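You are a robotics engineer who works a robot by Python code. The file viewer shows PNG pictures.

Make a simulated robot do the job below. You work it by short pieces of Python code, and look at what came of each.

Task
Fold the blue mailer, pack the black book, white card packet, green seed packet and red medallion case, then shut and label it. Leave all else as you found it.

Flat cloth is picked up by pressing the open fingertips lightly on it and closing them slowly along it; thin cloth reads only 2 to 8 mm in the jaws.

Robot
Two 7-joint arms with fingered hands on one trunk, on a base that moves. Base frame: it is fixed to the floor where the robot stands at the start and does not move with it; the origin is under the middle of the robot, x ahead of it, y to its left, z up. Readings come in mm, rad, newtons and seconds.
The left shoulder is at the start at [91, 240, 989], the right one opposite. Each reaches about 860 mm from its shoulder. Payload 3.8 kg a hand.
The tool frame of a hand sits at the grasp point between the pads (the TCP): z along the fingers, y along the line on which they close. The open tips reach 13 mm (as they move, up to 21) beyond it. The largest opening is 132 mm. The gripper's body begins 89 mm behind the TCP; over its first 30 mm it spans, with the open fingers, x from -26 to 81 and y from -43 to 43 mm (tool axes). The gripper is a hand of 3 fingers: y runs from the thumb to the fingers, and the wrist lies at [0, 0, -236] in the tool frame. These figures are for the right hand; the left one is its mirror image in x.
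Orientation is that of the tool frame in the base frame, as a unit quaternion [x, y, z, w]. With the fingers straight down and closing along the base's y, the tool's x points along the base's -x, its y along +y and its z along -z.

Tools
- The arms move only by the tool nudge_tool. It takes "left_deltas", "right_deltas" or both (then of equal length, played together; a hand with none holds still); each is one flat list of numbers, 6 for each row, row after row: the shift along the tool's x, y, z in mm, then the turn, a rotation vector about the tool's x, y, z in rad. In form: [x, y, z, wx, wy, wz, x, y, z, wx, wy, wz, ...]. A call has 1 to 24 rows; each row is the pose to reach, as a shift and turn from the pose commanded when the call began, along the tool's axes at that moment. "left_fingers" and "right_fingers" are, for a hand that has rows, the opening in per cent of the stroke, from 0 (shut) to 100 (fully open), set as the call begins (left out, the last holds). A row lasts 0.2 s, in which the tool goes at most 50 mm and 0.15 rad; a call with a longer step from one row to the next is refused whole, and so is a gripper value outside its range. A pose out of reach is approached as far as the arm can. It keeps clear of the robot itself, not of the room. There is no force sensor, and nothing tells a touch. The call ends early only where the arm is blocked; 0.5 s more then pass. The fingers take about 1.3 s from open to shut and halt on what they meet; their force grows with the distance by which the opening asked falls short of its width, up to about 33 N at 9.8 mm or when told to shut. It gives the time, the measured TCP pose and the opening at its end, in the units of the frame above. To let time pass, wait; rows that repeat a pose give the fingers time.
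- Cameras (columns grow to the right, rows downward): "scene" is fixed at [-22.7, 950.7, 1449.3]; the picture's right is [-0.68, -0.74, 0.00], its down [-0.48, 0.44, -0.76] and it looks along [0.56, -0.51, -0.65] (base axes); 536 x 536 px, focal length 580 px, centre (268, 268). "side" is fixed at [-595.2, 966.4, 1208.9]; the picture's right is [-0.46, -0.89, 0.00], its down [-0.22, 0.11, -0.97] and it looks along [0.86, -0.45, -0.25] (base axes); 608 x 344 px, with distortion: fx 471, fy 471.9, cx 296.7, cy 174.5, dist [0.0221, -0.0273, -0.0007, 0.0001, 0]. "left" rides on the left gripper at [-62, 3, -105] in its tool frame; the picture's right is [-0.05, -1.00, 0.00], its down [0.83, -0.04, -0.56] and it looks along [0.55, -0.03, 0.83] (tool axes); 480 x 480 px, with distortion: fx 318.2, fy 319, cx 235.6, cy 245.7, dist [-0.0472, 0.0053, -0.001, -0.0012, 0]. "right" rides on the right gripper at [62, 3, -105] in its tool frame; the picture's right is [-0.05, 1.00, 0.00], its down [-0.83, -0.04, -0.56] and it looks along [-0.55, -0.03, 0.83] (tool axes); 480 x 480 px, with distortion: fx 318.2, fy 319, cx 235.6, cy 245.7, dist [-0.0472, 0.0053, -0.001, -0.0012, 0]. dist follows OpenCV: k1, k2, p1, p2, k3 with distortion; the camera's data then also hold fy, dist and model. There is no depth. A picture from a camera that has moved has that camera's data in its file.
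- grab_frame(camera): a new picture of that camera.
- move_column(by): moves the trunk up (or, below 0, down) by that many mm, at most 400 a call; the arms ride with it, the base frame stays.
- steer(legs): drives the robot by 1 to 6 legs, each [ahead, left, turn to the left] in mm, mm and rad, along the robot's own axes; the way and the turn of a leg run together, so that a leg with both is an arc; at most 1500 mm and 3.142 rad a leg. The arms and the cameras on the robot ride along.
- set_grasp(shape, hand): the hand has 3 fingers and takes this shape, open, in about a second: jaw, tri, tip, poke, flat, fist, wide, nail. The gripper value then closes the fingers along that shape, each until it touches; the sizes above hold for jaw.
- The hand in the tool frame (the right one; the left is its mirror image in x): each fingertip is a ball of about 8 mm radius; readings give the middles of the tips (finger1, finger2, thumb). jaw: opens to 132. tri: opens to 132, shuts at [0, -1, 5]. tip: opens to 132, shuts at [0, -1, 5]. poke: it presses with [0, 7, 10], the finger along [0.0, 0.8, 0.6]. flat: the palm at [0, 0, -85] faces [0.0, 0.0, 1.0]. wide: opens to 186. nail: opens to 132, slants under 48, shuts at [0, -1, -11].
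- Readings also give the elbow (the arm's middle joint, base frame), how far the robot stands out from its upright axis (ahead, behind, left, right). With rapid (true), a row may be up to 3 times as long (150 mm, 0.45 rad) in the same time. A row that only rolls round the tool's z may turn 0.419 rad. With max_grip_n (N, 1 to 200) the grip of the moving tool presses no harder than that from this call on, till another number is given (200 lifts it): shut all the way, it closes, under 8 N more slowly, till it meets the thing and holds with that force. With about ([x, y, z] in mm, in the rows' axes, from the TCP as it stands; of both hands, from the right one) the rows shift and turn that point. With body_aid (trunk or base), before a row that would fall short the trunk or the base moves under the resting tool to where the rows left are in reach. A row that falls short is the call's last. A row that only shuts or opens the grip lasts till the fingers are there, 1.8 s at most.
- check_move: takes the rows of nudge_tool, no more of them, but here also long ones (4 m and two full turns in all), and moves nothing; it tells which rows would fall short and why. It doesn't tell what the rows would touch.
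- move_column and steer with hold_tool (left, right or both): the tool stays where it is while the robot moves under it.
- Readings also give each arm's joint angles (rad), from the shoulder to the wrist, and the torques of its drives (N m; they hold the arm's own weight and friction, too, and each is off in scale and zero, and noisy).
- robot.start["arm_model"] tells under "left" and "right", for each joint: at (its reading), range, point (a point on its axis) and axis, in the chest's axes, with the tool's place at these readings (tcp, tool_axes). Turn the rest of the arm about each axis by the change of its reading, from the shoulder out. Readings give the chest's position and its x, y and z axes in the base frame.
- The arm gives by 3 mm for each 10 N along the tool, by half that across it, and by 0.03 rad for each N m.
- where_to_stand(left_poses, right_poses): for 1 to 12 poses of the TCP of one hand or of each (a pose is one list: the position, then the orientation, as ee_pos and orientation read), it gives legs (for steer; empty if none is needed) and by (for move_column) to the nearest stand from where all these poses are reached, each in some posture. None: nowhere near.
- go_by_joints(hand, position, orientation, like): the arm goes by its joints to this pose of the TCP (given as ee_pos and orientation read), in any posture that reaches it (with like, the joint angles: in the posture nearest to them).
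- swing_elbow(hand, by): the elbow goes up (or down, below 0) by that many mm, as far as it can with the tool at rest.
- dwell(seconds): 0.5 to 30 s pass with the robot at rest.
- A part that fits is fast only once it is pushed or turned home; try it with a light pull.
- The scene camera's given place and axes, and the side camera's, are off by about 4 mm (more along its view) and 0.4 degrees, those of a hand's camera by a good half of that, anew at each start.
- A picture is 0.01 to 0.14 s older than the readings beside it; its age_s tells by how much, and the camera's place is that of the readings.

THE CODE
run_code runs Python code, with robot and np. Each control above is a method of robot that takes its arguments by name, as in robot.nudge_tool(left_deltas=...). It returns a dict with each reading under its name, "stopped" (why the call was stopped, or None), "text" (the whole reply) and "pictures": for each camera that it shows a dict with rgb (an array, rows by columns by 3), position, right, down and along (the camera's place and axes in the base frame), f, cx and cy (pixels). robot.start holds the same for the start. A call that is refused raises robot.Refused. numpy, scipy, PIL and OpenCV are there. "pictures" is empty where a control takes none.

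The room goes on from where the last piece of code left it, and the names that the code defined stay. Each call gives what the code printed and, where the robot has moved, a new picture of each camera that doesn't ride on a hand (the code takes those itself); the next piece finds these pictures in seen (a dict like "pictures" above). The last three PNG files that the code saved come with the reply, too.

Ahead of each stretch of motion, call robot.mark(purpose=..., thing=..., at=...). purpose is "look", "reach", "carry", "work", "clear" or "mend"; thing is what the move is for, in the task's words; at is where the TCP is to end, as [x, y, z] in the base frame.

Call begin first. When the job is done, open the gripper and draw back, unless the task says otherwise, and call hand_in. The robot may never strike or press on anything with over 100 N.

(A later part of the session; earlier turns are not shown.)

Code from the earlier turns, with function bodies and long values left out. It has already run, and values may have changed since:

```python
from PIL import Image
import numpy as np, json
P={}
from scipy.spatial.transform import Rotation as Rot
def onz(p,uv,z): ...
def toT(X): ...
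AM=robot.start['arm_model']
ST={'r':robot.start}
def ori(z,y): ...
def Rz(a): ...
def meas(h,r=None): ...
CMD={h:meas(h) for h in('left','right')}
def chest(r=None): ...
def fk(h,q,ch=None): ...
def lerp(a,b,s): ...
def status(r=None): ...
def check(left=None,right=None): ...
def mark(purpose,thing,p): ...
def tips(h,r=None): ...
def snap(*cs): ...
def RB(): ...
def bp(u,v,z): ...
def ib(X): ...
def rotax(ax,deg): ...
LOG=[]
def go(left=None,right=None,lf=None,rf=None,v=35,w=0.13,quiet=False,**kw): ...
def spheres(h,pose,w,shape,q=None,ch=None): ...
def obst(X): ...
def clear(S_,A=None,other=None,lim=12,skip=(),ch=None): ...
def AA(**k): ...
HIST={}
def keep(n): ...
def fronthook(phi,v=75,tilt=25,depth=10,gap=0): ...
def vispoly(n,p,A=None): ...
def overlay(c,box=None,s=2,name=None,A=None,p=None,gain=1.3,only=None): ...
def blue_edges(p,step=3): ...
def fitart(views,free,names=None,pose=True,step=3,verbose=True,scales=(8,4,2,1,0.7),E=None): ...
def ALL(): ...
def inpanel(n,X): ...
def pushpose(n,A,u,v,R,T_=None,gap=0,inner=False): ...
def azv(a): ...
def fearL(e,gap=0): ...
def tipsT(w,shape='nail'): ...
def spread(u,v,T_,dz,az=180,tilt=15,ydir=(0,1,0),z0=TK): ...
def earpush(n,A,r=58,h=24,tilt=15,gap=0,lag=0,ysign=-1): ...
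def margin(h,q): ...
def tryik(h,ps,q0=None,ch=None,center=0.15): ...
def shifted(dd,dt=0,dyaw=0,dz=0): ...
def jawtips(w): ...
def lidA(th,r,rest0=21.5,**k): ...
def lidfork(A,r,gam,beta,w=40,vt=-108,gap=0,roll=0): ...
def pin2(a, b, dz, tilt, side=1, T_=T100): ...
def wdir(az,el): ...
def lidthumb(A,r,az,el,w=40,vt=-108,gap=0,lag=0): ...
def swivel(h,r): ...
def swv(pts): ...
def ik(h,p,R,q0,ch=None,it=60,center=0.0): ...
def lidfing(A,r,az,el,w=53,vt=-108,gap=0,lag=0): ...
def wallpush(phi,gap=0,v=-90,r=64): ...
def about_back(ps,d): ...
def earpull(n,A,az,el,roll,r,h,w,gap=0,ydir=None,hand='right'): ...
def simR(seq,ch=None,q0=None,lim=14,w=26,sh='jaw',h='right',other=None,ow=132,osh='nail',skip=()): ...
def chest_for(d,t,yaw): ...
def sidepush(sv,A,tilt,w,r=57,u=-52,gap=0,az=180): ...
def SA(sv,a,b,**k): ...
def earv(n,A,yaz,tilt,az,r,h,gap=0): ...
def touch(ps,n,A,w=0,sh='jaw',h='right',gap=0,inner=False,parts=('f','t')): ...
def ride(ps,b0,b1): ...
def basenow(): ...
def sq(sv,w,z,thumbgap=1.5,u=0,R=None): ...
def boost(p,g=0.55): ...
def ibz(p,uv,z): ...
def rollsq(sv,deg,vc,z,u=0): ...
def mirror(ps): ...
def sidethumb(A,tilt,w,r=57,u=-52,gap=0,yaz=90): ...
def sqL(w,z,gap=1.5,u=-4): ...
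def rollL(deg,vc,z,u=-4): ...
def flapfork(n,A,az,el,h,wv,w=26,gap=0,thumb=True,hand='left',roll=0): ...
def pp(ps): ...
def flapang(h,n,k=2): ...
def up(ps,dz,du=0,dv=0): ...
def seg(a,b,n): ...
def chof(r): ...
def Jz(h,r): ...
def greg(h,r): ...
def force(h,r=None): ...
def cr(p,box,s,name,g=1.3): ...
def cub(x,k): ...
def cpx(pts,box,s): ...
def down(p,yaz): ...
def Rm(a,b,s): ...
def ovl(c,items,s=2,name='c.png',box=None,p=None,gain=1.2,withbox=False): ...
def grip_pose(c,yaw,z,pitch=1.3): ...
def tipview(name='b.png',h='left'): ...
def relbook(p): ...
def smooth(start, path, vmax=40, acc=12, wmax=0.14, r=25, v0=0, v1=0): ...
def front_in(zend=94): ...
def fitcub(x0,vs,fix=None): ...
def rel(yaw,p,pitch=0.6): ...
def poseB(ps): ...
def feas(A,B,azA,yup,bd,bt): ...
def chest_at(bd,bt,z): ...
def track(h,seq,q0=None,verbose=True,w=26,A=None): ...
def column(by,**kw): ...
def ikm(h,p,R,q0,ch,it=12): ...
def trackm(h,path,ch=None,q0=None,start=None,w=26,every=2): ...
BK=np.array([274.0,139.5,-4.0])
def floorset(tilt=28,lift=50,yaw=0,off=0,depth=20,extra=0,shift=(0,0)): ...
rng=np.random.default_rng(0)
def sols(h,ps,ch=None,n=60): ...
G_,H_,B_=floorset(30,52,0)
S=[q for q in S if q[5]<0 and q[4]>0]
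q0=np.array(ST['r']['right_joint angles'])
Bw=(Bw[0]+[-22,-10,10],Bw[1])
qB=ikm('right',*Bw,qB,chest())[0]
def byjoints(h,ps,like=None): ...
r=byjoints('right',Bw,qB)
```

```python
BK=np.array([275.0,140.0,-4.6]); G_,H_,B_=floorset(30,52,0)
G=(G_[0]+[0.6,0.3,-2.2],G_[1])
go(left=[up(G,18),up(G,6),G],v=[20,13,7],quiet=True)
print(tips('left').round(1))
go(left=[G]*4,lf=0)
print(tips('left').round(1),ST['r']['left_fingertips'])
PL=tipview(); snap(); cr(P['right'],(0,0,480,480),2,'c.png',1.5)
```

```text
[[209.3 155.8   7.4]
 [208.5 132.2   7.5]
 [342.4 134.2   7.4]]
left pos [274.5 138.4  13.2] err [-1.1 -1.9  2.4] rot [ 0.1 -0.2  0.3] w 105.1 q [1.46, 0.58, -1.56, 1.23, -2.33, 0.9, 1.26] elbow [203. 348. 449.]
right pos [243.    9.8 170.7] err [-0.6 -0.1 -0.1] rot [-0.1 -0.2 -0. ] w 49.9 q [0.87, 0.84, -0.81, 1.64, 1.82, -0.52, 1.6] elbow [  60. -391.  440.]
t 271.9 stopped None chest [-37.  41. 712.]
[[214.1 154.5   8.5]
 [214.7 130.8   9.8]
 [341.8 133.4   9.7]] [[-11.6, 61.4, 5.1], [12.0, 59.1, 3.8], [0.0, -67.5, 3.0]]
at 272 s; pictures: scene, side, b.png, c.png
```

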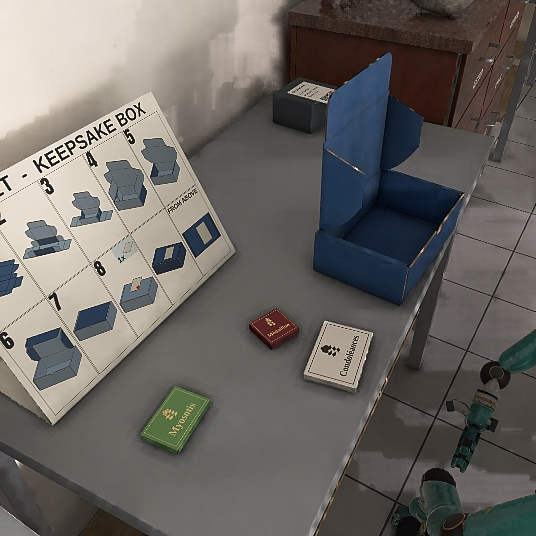

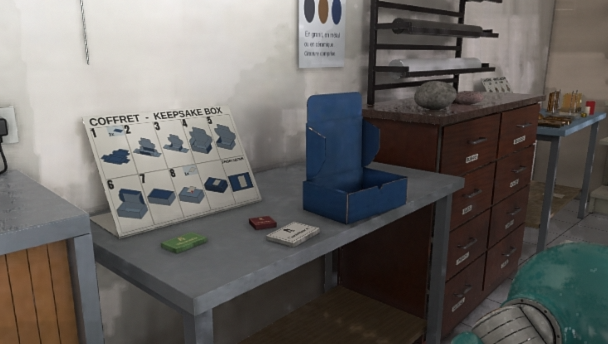

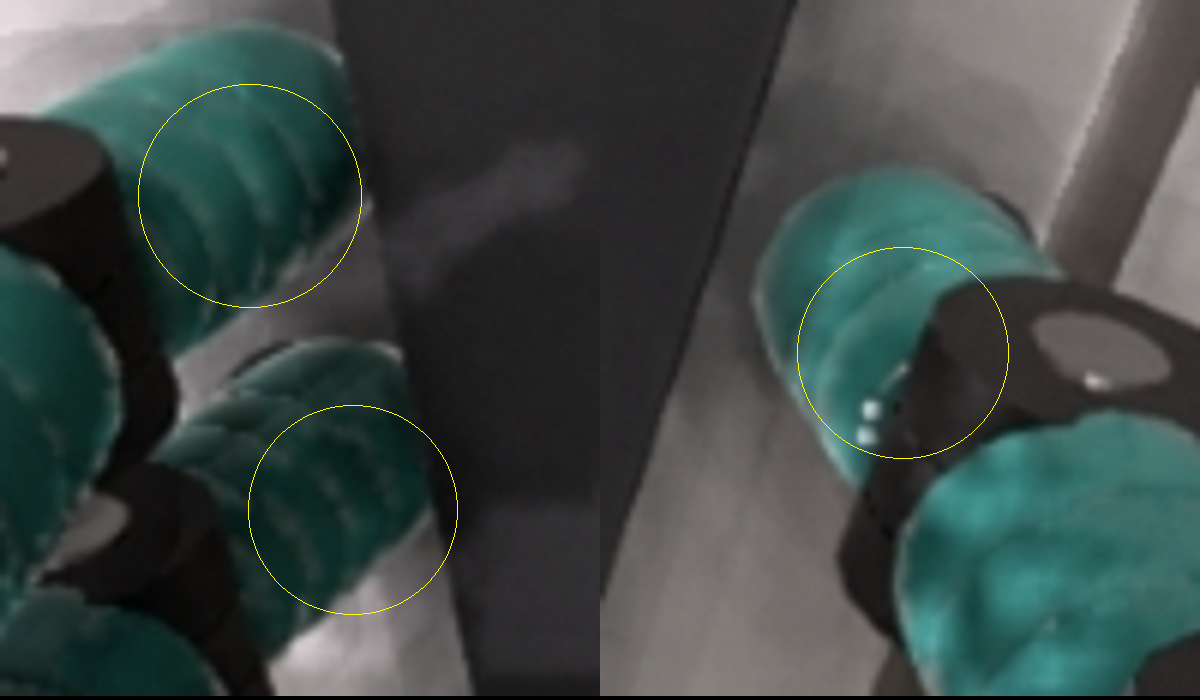

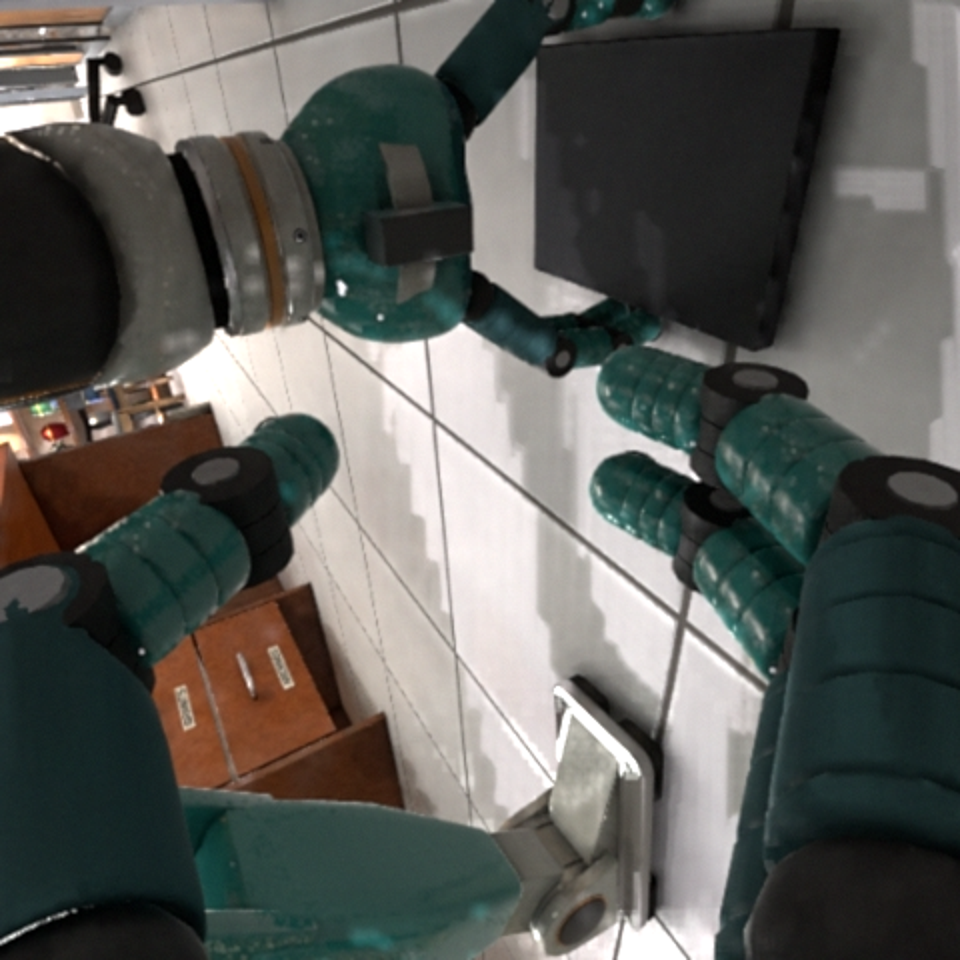

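```python
go(left=[up(G,1.2),up(G,2.2),up(G,2.2),up(G,2.2)])
print(tips('left').round(1),ST['r']['left_fingertips'])
PL=tipview(); cr(PL,(0,0,480,480),2,'c.png',1.5)
```

```text
left pos [277.  137.9  13.6] err [ 1.4 -2.4  0.6] rot [-0.2 -0.4  0.3] w 95.4 q [1.46, 0.58, -1.56, 1.23, -2.32, 0.9, 1.26] elbow [207. 348. 449.]
right pos [243.1   9.7 170.6] err [-0.5 -0.2 -0.2] rot [-0.1 -0.2 -0. ] w 49.9 q [0.87, 0.84, -0.81, 1.64, 1.82, -0.52, 1.6] elbow [  60. -391.  440.]
t 272.9 stopped None chest [-37.  41. 712.]
[[222.8 153.6   9.3]
 [220.1 130.9   9.3]
 [337.4 134.    8.3]] [[-11.6, 55.2, 4.4], [11.3, 56.2, 4.5], [-0.7, -60.5, 5.1]]
at 273 s; pictures: scene, side, b.png, c.png
```

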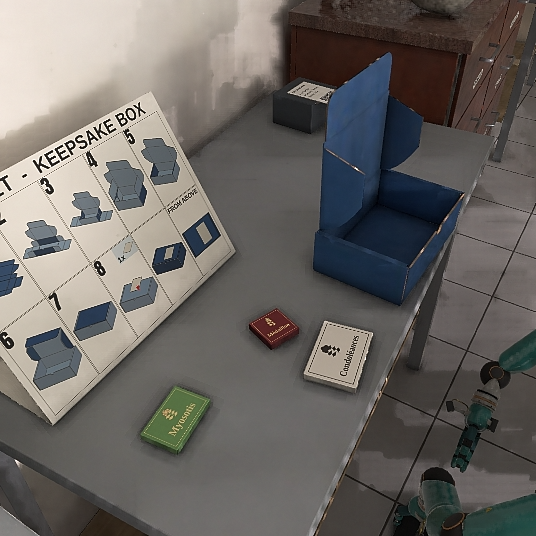

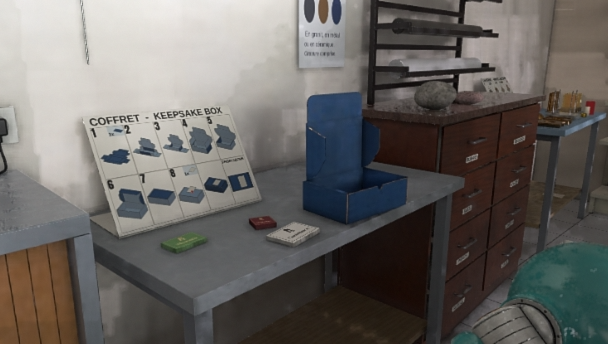

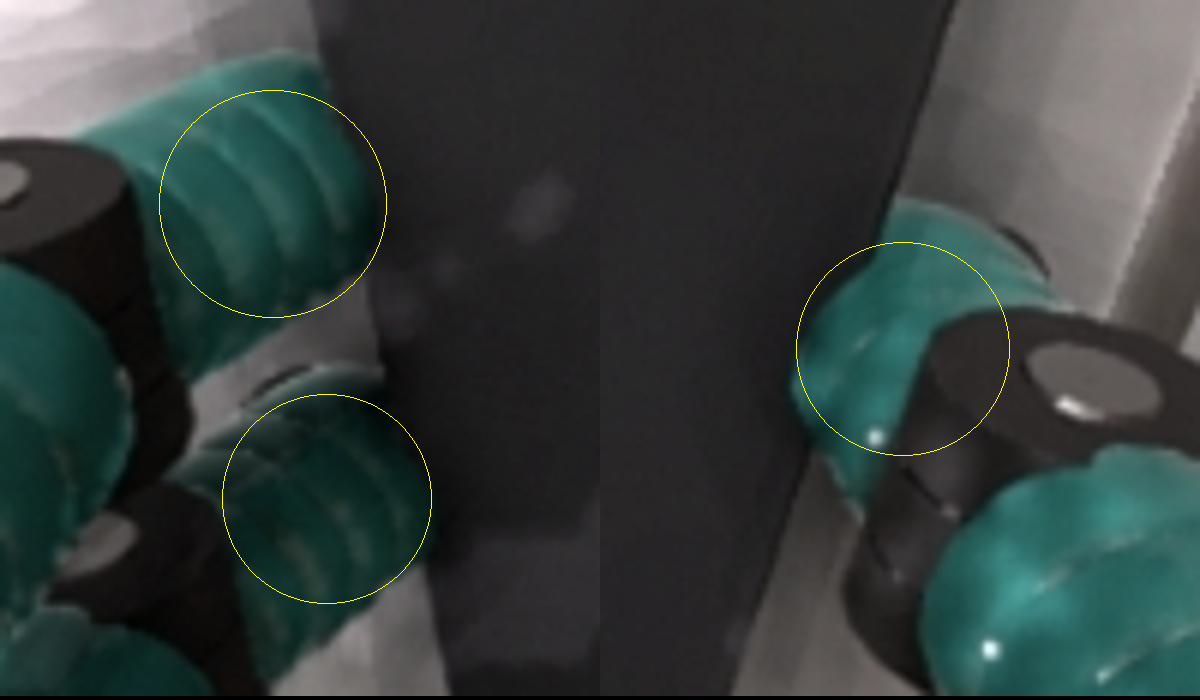

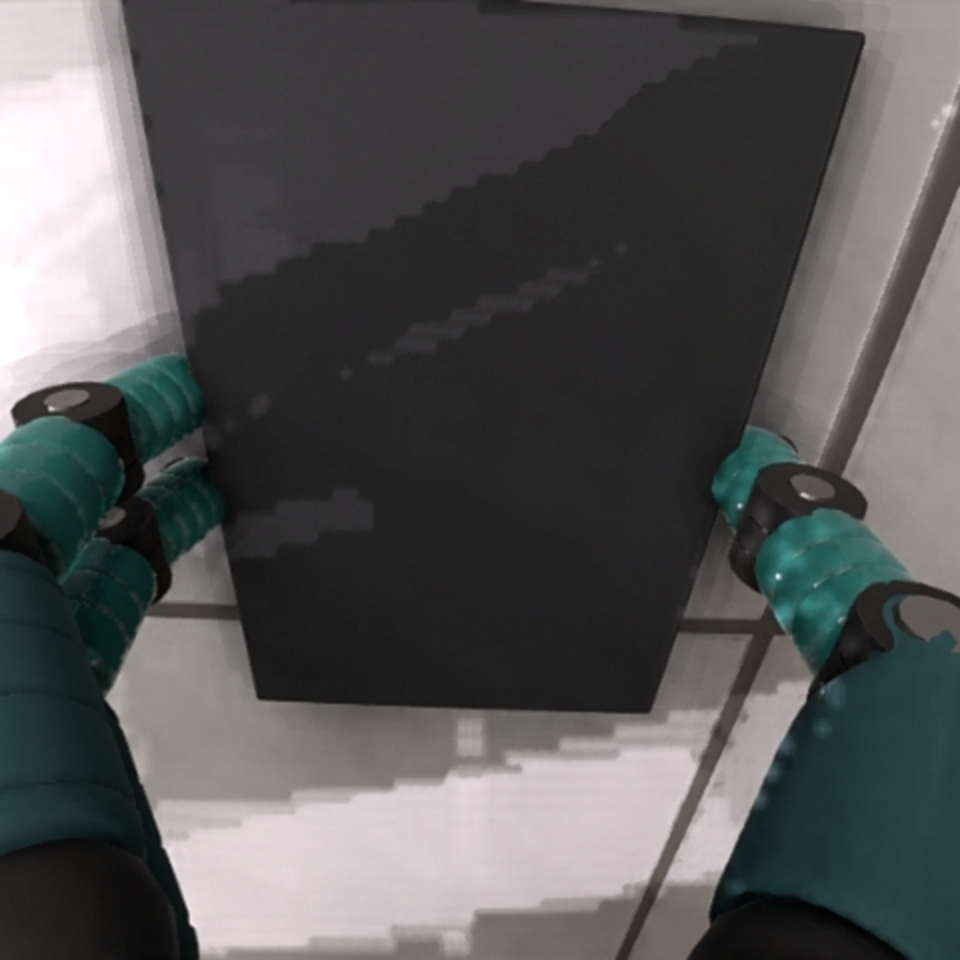

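```python
def layin(beta,eps,v0,zlow,ub,off,depth=20,lean_=0):
    # book tilted by beta (held end up on the right), low end at (v0,zlow); returns hand pose and book points
    l=RB()@np.array([0,-np.cos(np.radians(beta)),np.sin(np.radians(beta))]); n=RB()@np.array([0,np.sin(np.radians(beta)),np.cos(np.radians(beta))]); eu=RB()@[1.,0,0]
    low=bp(ub,v0,zlow); pinch=low+l*(149-depth)+n*5.75-eu*off
    z=RB()@np.array([0,np.cos(np.radians(eps)),-np.sin(np.radians(eps))]); y=RB()@np.array([0,np.sin(np.radians(eps)),np.cos(np.radians(eps))])
    R=rotax(n,lean_)@ori(z,y)
    X=np.array([low+l*a+eu*b+n*c for a in np.linspace(0,149,6) for b in(-52,0,52) for c in(0,11.5)])
    return (pinch-R[:,2]*4.7,R),X
cS=chest_at(-60,40,1006); q0=np.array([2.05,.66,-1.14,1.17,1.48,-1.58,-1.0]); A0=AA()
for off,ln in((28,0),(15,0),(0,0)):
  print('off',off)
  q=q0
  for beta,eps,zl,w in((42,58,92,11),(40,60,45,11),(38,62,3,11),(28,62,3,11),(20,64,3,30),(12,68,3,50)):
    ps,X=layin(beta,eps,100,zl,2,off,lean_=ln); q,e,er=ik('right',*ps,q,cS); S_=spheres('right',ps,w,'jaw',q,cS)
    print(beta,eps,ib(ps[0]).round(),'m%.2f j%d'%margin('right',q),'q7 %.1f'%q[6],clear(S_,A0,None,25,('base','table')),clear((X,np.zeros(len(X)),['book']*len(X)),A0,None,10,('base','table')))
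```

```text
off 28
42 58 [-26.   5. 187.] m0.66 j1 q7 -0.2 [] ['book-flapL 3']
40 60 [-26.   3. 136.] m0.75 j1 q7 -0.2 [] ['book-innerL 8']
38 62 [-26.  -0.  91.] m0.79 j6 q7 -0.2 ['cuff-flapR 22'] ['book-innerL 7']
28 62 [-26. -13.  73.] m0.81 j4 q7 -0.2 ['cuff-flapR 10'] ['book-innerL 8']
20 64 [-26. -21.  57.] m0.80 j4 q7 -0.2 ['t0-fearR 22', 'cuff-flapR 6', 't0-sideR 24', 't0-spineR 19', 't0-innerR 18'] ['book-innerL 10']
12 68 [-26. -27.  40.] m0.75 j6 q7 -0.2 ['t0-fearR 12', 'cuff-flapR 6', 't0-sideR 14', 't0-spineR 11', 't0-innerR 8'] []
off 15
42 58 [-13.   5. 187.] m0.66 j1 q7 -0.3 [] ['book-flapL 3']
40 60 [-13.   3. 136.] m0.74 j1 q7 -0.3 ['palm-flapR 21'] ['book-innerL 8']
38 62 [-13.  -0.  91.] m0.79 j6 q7 -0.3 ['palm-flapR 13'] ['book-innerL 7']
28 62 [-13. -13.  73.] m0.81 j6 q7 -0.3 ['cuff-flapR -1'] ['book-innerL 8']
20 64 [-13. -21.  57.] m0.80 j6 q7 -0.3 ['t0-fearR 23', 'cuff-flapR -6', 't0-sideR 24', 't0-spineR 19', 't0-innerR 18'] ['book-innerL 10']
12 68 [-13. -27.  40.] m0.74 j6 q7 -0.2 ['t0-bearR 18', 't0-fearR 12', 'cuff-flapR -6', 't0-sideR 14', 't0-spineR 11', 't0-innerR 8'] []
off 0
42 58 [  2.   5. 187.] m0.66 j1 q7 -0.3 [] ['book-flapL 3']
40 60 [  2.   3. 136.] m0.74 j1 q7 -0.3 ['palm-flapR 15'] ['book-innerL 8']
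38 62 [ 2. -0. 91.] m0.78 j6 q7 -0.3 ['palm-flapR 5'] ['book-innerL 7']
28 62 [  2. -13.  73.] m0.80 j6 q7 -0.3 ['cuff-flapR -11'] ['book-innerL 8']
20 64 [  2. -21.  57.] m0.79 j6 q7 -0.3 ['cuff-flapR -18', 't0-sideR 24', 't0-spineR 19', 't0-innerR 18'] ['book-innerL 10']
12 68 [  2. -27.  40.] m0.74 j6 q7 -0.3 ['t0-bearR 12', 't0-fearR 13', 'cuff-flapR -18', 't0-sideR 14', 't0-spineR 11', 't0-innerR 8'] []
at 273 s; pictures: none, as the robot has not moved
```

```python
BK=np.array([278.5,139.0,-4.6]); G_,H_,B_=floorset(30,52,0,off=27)
G0=CMD['left']; H=(G0[0]+[0,0,52],H_[1])
Bp=(B_[0]-B_[1][:,2]*44,B_[1])
Ls=[up(G0,2.5),up(G0,6)]+[lerp(up(G0,6),H,s) for s in(.08,.19,.31,.43,.55,.67,.79,.9,.97,1)]
Rs=[lerp(CMD['right'],Bp,s) for s in(.03,.08,.15,.24,.34,.45,.56,.67,.78,.88,.96,1)]
check(left=Ls,right=Rs)
go(left=Ls,right=Rs,v=50,w=.15)
print(tips('left').round(1),ST['r']['left_fingertips'])
snap(); cr(P['left'],(0,0,480,480),2,'b.png',1.5); cr(P['right'],(0,0,480,480),2,'c.png',1.5)
```

```text
every row is in reach
left fingertips at the last pose, as now bent (base frame): [[157.0, 219.0, 53.0], [162.0, 199.0, 65.0], [271.0, 238.0, 59.0]]
right fingertips at the last pose, as now bent (base frame): [[280.0, 133.0, 79.0], [257.0, 127.0, 79.0], [260.0, 162.0, 138.0]]
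left pos [276.5 140.2  64.1] err [ 0.9 -0.1 -0.9] rot [ 0.2 -0.3 -0.2] w 94.9 q [1.39, 0.88, -1.49, 1.4, -1.7, 0.42, 0.6] elbow [189. 440. 484.]
right pos [298.2  43.  109.5] err [ 0.3 -1.1 -0.8] rot [-0.1  0.   0. ] w 49.9 q [1.0, 0.58, -0.74, 1.2, 1.92, -0.66, 1.35] elbow [  91. -314.  403.]
t 275.7 stopped None chest [-37.  41. 712.]
[[222.2 152.9  54.8]
 [219.5 133.1  66.1]
 [336.6 132.9  59. ]] [[-11.6, 55.2, 4.4], [11.3, 56.2, 4.5], [-0.7, -60.5, 5.1]]
at 276 s; pictures: scene, side, b.png, c.png
```

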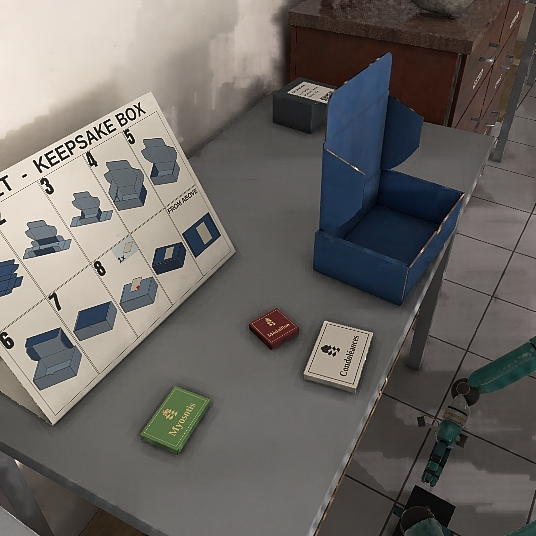

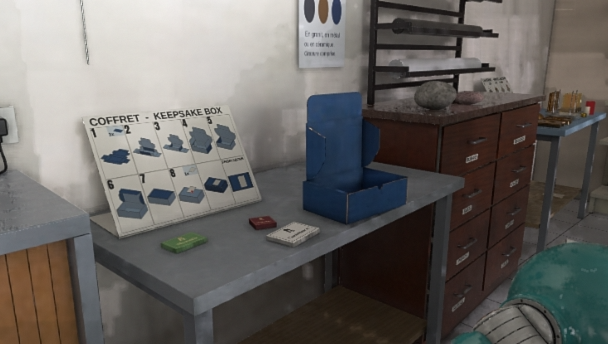

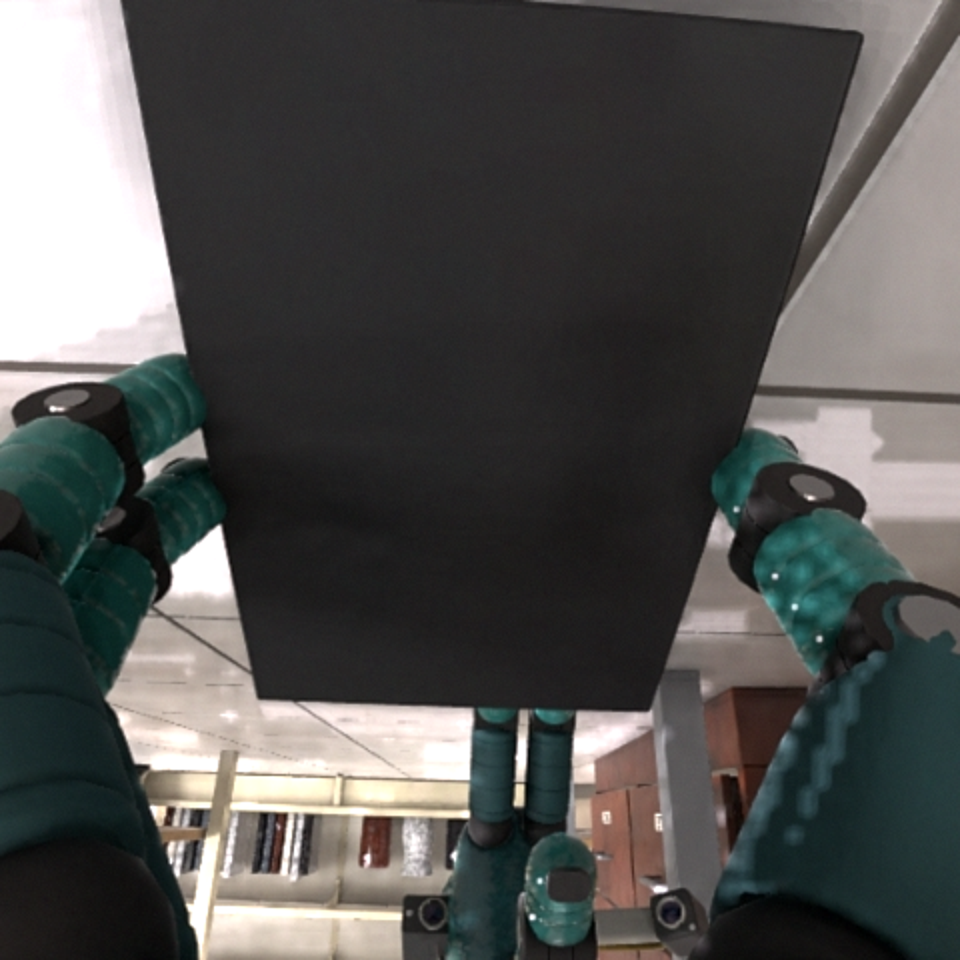

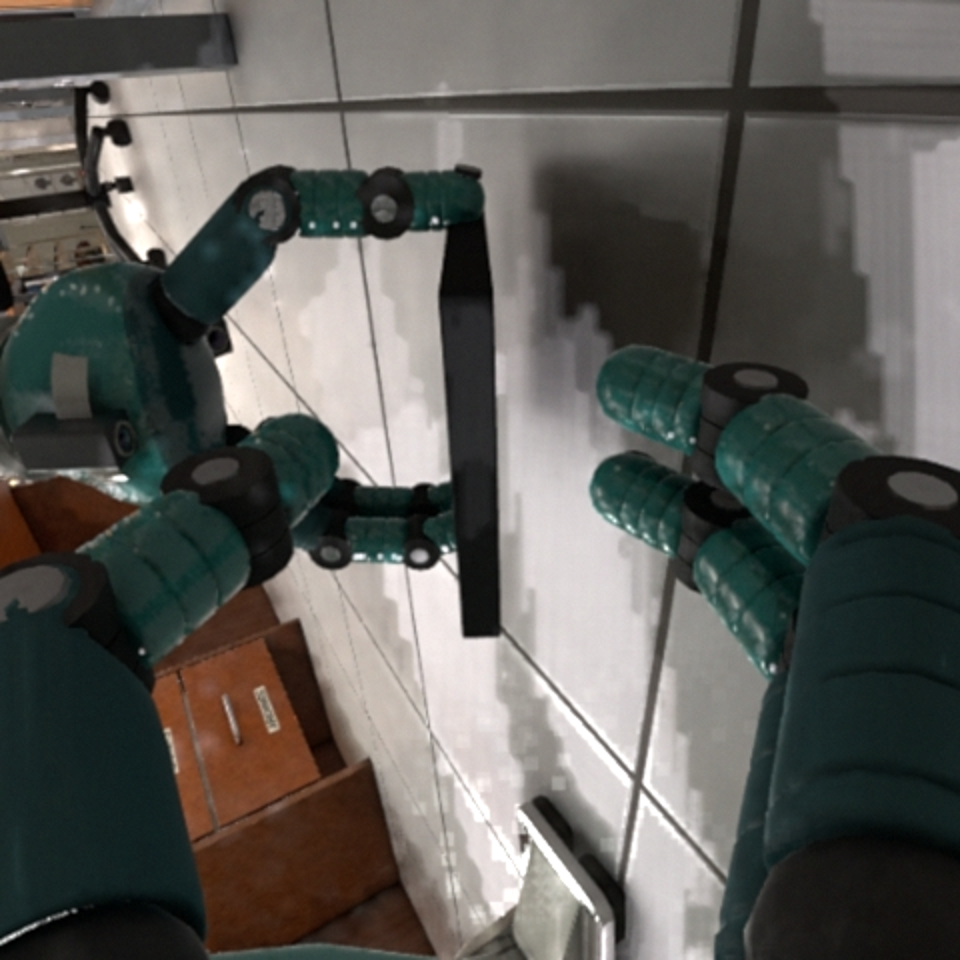

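```python
pL,RL=meas('left'); ctr=pL+RL@[0,-2.4,7.3]; pR_,RR=meas('right'); print('book centre in right tool',((ctr-pR_)@RR).round(1))
Bn=(B_[0]+B_[1][:,2]*3+B_[1][:,1]*0.8,B_[1])
go(right=[lerp(CMD['right'],Bn,s) for s in(.2,.55,.85,1)],quiet=True)
go(right=[Bn]*5,rf=0,max_grip_n=200)
print(ST['r']['right_fingertips'],ST['r']['left_fingertips'])
pR_,RR=meas('right'); print('book centre in right tool',((ctr-pR_)@RR).round(1))
snap(); cr(P['left'],(0,0,480,480),2,'b.png',1.5); cr(P['right'],(0,0,480,480),2,'c.png',1.5)
```

```text
book centre in right tool [-27.   -1.1 105.1]
left pos [276.7 139.7  64.3] err [ 1.1 -0.6 -0.7] rot [ 0.1 -0.2 -0.3] w 94.8 q [1.39, 0.88, -1.49, 1.4, -1.7, 0.42, 0.61] elbow [189. 440. 484.]
right pos [301.   86.4  85. ] err [-0.1  2.1 -1.1] rot [-0.1  0.   0. ] w 8.1 q [1.06, 0.44, -0.74, 1.01, 1.92, -0.66, 1.27] elbow [ 102. -262.  391.]
t 279.7 stopped None chest [-37.  41. 712.]
[[11.6, 12.8, 4.7], [-12.4, 12.7, 5.3], [0.2, -9.0, 2.9]] [[-11.6, 55.2, 4.4], [11.3, 56.2, 4.5], [-0.7, -60.5, 5.1]]
book centre in right tool [-26.3  -0.5  55.2]
at 280 s; pictures: scene, side, b.png, c.png
```

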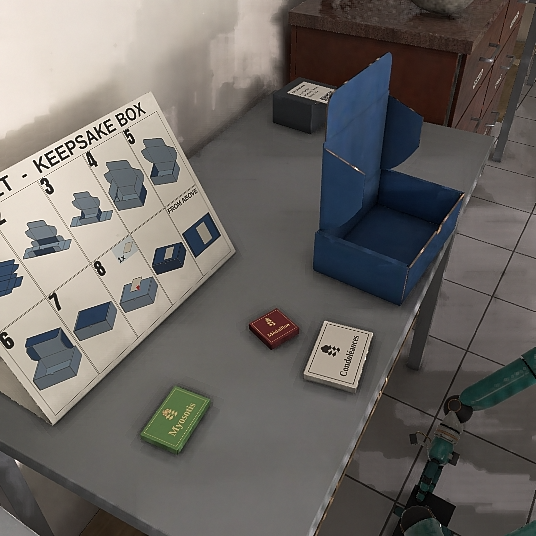

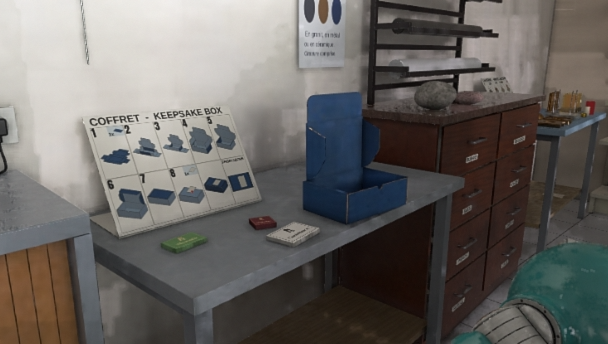

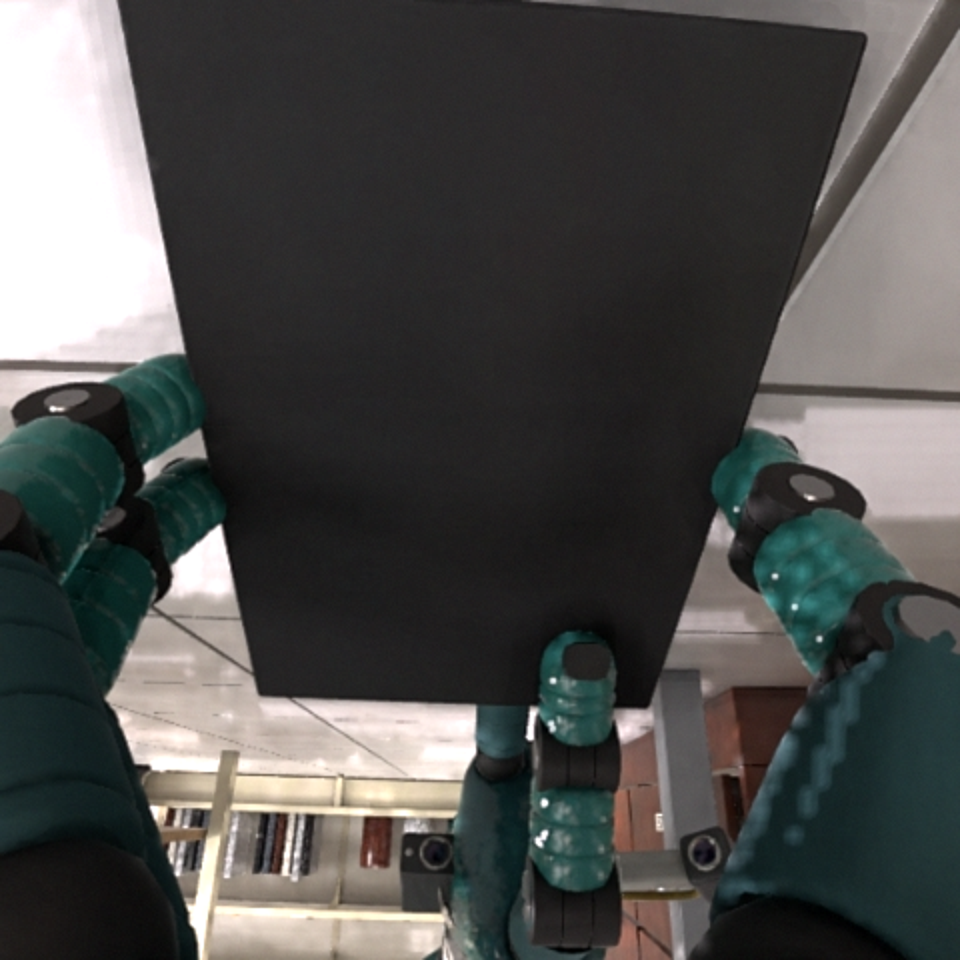

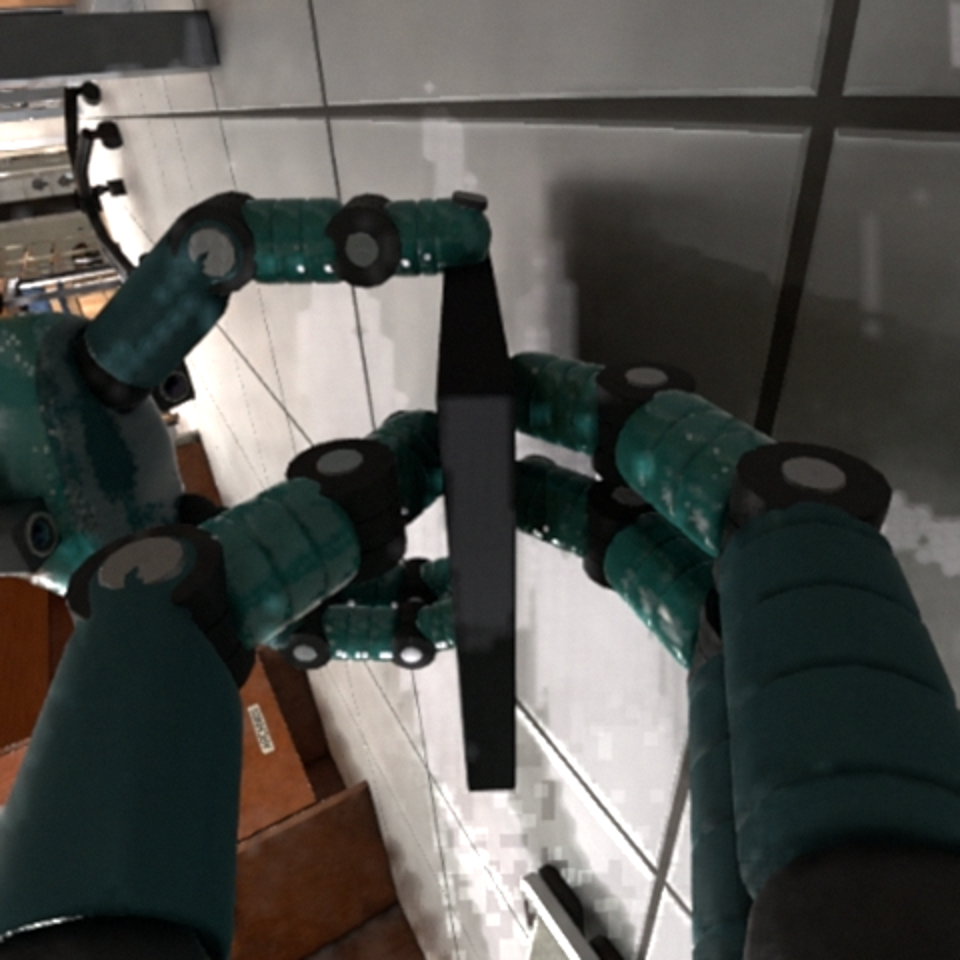

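```python
L0=CMD['left']; R0=CMD['right']
zF=wdir(90,-58); RF=ori(zF,wdir(90,32))     # carrying attitude for the box: thumb below, fingers on top
def rollpath(R0,R1,s):
    # swing z from R0 to R1 and roll the remainder in the negative sense
    z0,z1=R0[:,2],R1[:,2]; ax=np.cross(z0,z1); an=np.degrees(np.arccos(z0@z1)); Rs=rotax(ax,an)@R0
    ro=np.degrees(np.arctan2(R1[:,0]@Rs[:,1],R1[:,0]@Rs[:,0])); ro=ro-360 if ro>0 else ro
    return rotax(ax,an*min(1,s*2.2))@R0@Rz(ro*s)
Lp=[(L0[0]-L0[1][:,2]*40,L0[1]),(np.array([255,260,200.]),lerp(L0,G_,.5)[1]),(np.array([225,330,330.]),G_[1])]
trackm('left',Lp,w=122,every=4)
r1=(np.array([275,40,185.]),rollpath(R0[1],RF,.14))
Rp=[r1]+[(r1[0]+(np.array([240,-30,400.])-r1[0])*t,rollpath(R0[1],RF,.14+.86*t)) for t in np.linspace(0,1,7)[1:]]
print([ (p[1][:,1]).round(1).tolist() for p in Rp])
qr=trackm('right',Rp,w=8,every=9)
check(left=Lp); check(right=Rp)
```

```text
[278. 160. 100.] ok m0.96 j4 [1.4, 1.0, -1.5, 1.6, -1.7, 0.4, 0.7] elb [192. 469. 512.] tab 266
[266. 210. 150.] ok m0.68 j4 [1.5, 1.2, -1.5, 1.8, -2.0, 0.6, 1.0] elb [190. 509. 564.] tab 229
[255. 260. 200.] ok m0.47 j4 [1.5, 1.4, -1.5, 2.0, -2.1, 0.7, 1.1] elb [176. 540. 613.] tab 210
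[240. 295. 265.] ok m0.23 j4 [1.6, 1.6, -1.5, 2.3, -2.1, 0.9, 1.2] elb [159. 560. 664.] tab 201
[225. 330. 330.] ok m0.05 j4 [1.7, 1.7, -1.5, 2.5, -2.0, 1.1, 1.2] elb [134. 574. 712.] tab 204
[[0.4, -0.6, -0.7], [0.7, -0.5, -0.4], [1.0, -0.3, -0.1], [1.0, 0.1, 0.1], [0.8, 0.4, 0.3], [0.5, 0.7, 0.5], [0.1, 0.8, 0.5]]
[275.  40. 185.] ok m0.78 j4 [1.2, 0.9, -1.1, 1.7, 1.3, -0.4, 1.9] elb [ 142. -384.  468.] tab 322
[269.  28. 221.] ok m0.56 j4 [1.2, 1.0, -1.1, 2.0, 1.0, -0.6, 1.9] elb [ 160. -397.  492.] tab 301
[268.  25. 230.] ok m0.52 j4 [1.3, 1.0, -1.2, 2.0, 0.9, -0.6, 1.9] elb [ 169. -398.  502.] tab 289
[263.  17. 257.] ok m0.39 j4 [1.4, 1.1, -1.2, 2.1, 0.8, -0.8, 1.8] elb [ 195. -398.  527.] tab 252
[258.   5. 292.] ok m0.27 j4 [1.6, 1.1, -1.3, 2.2, 0.9, -0.8, 1.4] elb [ 215. -408.  568.] tab 208
[252.  -7. 328.] ok m0.16 j4 [1.7, 1.2, -1.4, 2.4, 0.9, -0.8, 1.1] elb [ 224. -419.  608.] tab 175
[246. -18. 364.] ok m0.06 j4 [1.8, 1.3, -1.5, 2.4, 1.0, -0.8, 0.7] elb [ 224. -430.  647.] tab 151
[240. -30. 400.] E14/0.03 m0.01 j4 [1.9, 1.4, -1.5, 2.5, 1.1, -0.8, 0.2] elb [ 217. -442.  683.] tab 141
every row is in reach
left fingertips at the last pose, as now bent (base frame): [[44.0, 384.0, 324.0], [50.0, 361.0, 324.0], [158.0, 402.0, 323.0]]
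every row is in reach
right fingertips at the last pose, as now bent (base frame): [[221.0, 63.0, 403.0], [244.0, 69.0, 403.0], [238.0, 47.0, 393.0]]
at 280 s; pictures: scene, side
```

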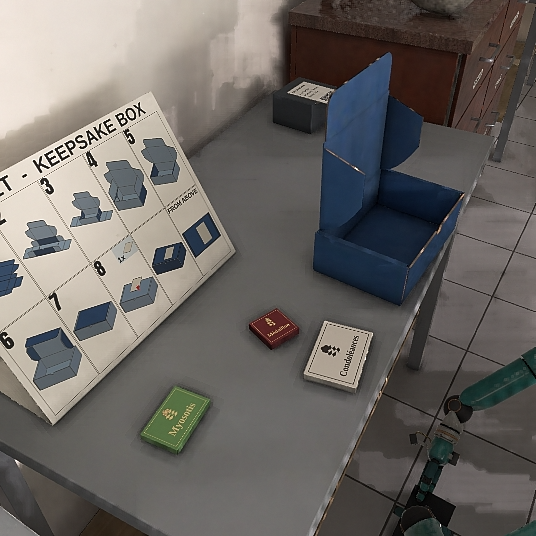

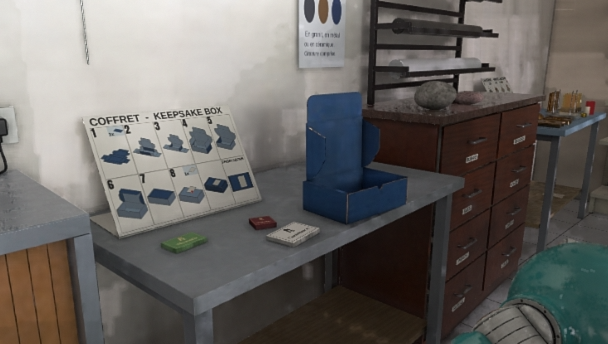

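```python
snap('right'); keep('pinch0')
mark('clear','black book',np.array([255,275,215.]))
go(left=[L0],lf=93,quiet=True)
Lp=smooth(L0,[(L0[0]-L0[1][:,2]*45,L0[1]),(np.array([255,275,215.]),G_[1])],vmax=34,acc=12)
go(left=Lp,v=50,w=.15,quiet=True)
snap('right'); a_=cr(P['right'],(140,60,340,440),2.5,'a.png',1.6)
mark('carry','black book',bp(-26,0,91))
Rs=[lerp(R0,r1,s) for s in(.12,.38,.68,.9,1)]
go(right=Rs,v=50,w=.15); print(ST['r']['right_fingertips'])
snap(); b_=cr(P['right'],(140,60,340,440),2.5,'a.png',1.6)
im=Image.new('RGB',(1500,950)); im.paste(cr(HIST['pinch0'][0]['right'],(140,60,340,440),2.5,'a.png',1.6),(0,0)); im.paste(a_,(500,0)); im.paste(b_,(1000,0)); im.save('a.png')
cr(P['left'],(0,0,480,480),2,'b.png',1.5)
```

```text
left pos [254.5 274.6 213.8] err [-0.5 -0.4 -1.2] rot [-0.2  0.   0. ] w 123.3 q [1.57, 1.31, -1.49, 2.13, -2.23, 1.1, 1.33] elbow [194. 524. 601.]
right pos [276.4  36.5 186. ] err [ 1.4 -3.5  1. ] rot [ 0.1 -0.1 -0. ] w 8.2 q [1.07, 0.87, -0.96, 1.74, 1.34, -0.48, 1.81] elbow [ 119. -380.  451.]
t 284.9 stopped None chest [-35.  41. 712.]
[[11.8, 12.8, 3.9], [-12.4, 12.7, 5.3], [0.2, -9.0, 2.9]]
at 285 s; pictures: scene, side, a.png, b.png
```

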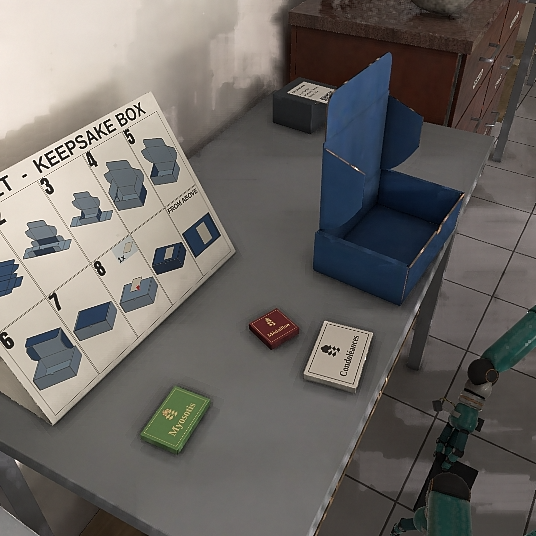

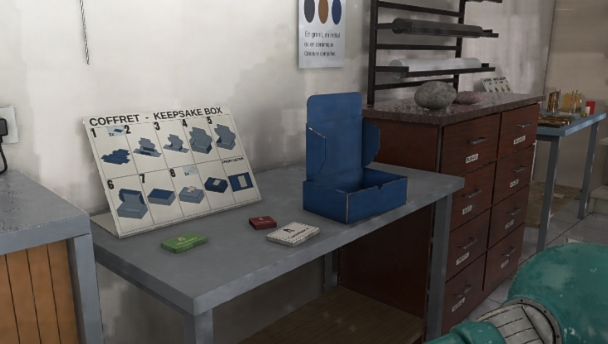

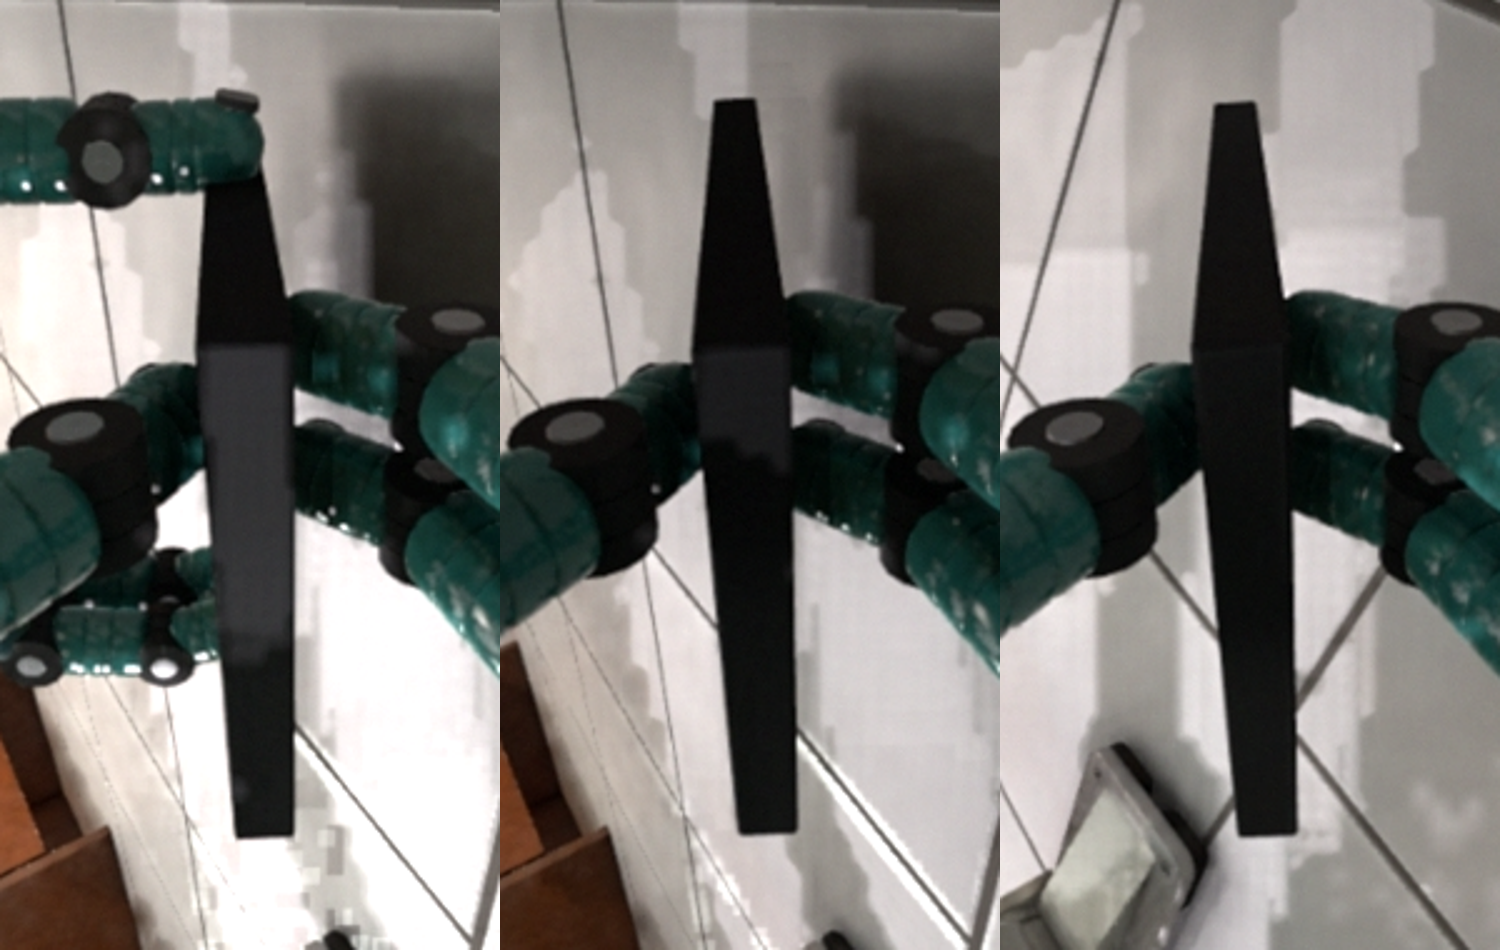

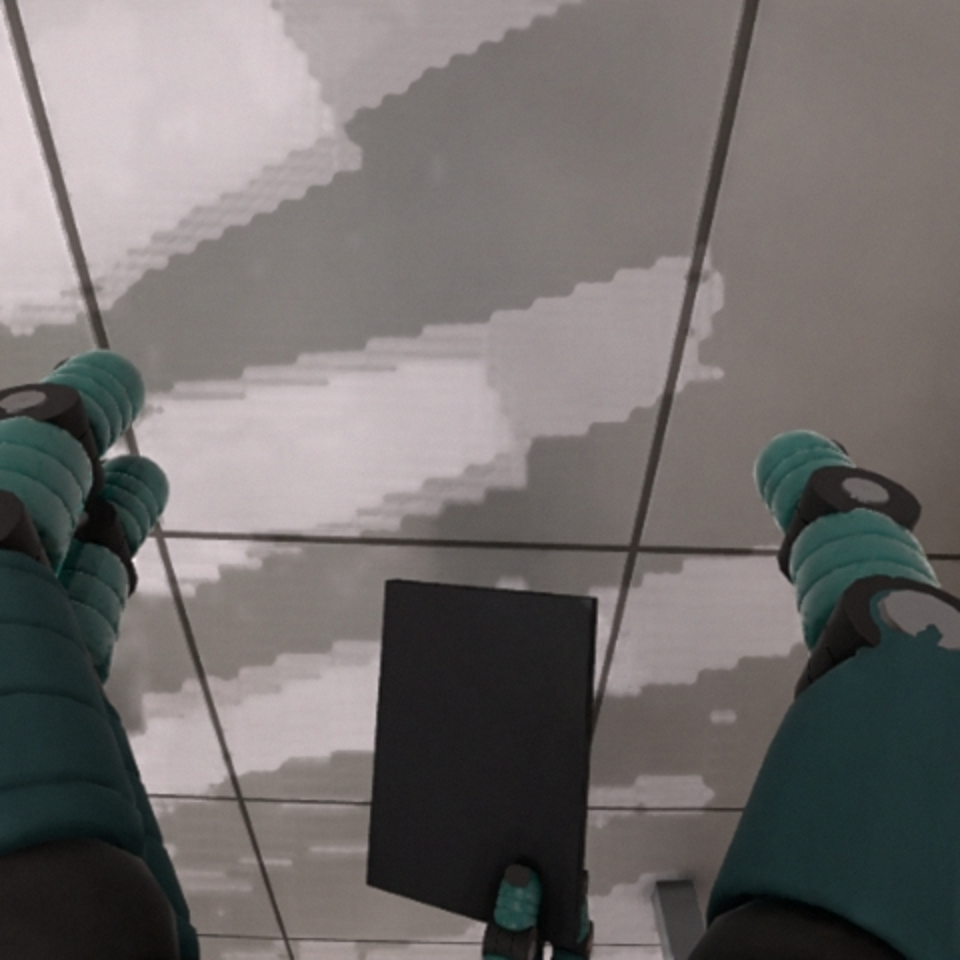

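```python
end=np.array([262,-5,275.])
n=19; ts=np.cumsum(np.minimum(np.minimum(np.arange(1,n+1),np.arange(n,0,-1)),2.)); ts=ts/ts[-1]
n=21; ts=np.cumsum(np.minimum(np.minimum(np.arange(1,n+1),np.arange(n,0,-1)),2.)); ts=ts/ts[-1]
Rp=[(r1[0]+(end-r1[0])*min(1,t*1.15),rollpath(R0[1],RF,.14+.86*t)) for t in ts]
print(max(Rot.from_matrix(b[1]@a_[1].T).magnitude() for a_,b in zip([r1]+Rp,Rp)))
qr=trackm('right',Rp[3::4]+[Rp[-1]],w=8,every=9); check(right=Rp)
go(right=Rp,v=50,w=.15); print(ST['r']['right_fingertips'])
snap(); cr(P['right'],(0,0,480,480),2,'c.png',1.5); cr(P['left'],(0,0,480,480),2,'b.png',1.5)
```

```text
0.14222040108882564
[272.  31. 203.] ok m0.63 j4 [1.2, 0.9, -1.0, 1.9, 1.0, -0.6, 1.8] elb [ 142. -387.  471.] tab 320
[269.  21. 224.] ok m0.50 j4 [1.3, 1.0, -1.2, 2.0, 0.8, -0.8, 1.6] elb [ 183. -384.  500.] tab 281
[269.  18. 229.] ok m0.48 j4 [1.4, 1.0, -1.2, 2.0, 0.8, -0.8, 1.5] elb [ 189. -387.  509.] tab 270
[266.  10. 245.] ok m0.42 j4 [1.5, 1.1, -1.3, 2.1, 0.8, -0.8, 1.1] elb [ 205. -395.  535.] tab 240
[263.  -0. 265.] ok m0.34 j4 [1.6, 1.1, -1.4, 2.2, 0.8, -0.7, 0.7] elb [ 221. -403.  570.] tab 203
[263.  -3. 270.] ok m0.33 j4 [1.6, 1.2, -1.5, 2.2, 0.8, -0.7, 0.5] elb [ 228. -403.  583.] tab 189
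[262.  -5. 275.] ok m0.31 j4 [1.7, 1.2, -1.6, 2.2, 0.8, -0.7, 0.3] elb [ 234. -403.  596.] tab 175
[262.  -5. 275.] ok m0.31 j4 [1.7, 1.2, -1.6, 2.2, 0.8, -0.7, 0.2] elb [ 236. -402.  598.] tab 173
every row is in reach
right fingertips at the last pose, as now bent (base frame): [[234.0, 94.0, 279.0], [257.0, 100.0, 278.0], [250.0, 78.0, 268.0]]
left pos [254.3 274.4 213.8] err [-0.7 -0.6 -1.2] rot [-0.2  0.   0. ] w 123.3 q [1.57, 1.31, -1.49, 2.13, -2.23, 1.1, 1.33] elbow [194. 524. 601.]
right pos [262.8  -4.1 275.5] err [0.8 0.9 0.5] rot [ 0.2  0.  -0.1] w 8.2 q [1.72, 1.18, -1.58, 2.2, 0.8, -0.65, 0.2] elbow [ 238. -402.  597.]
t 289.5 stopped None chest [-35.  41. 713.]
[[11.8, 12.8, 3.9], [-12.4, 12.7, 5.3], [0.2, -9.0, 2.9]]
at 289 s; pictures: scene, side, c.png, b.png
```

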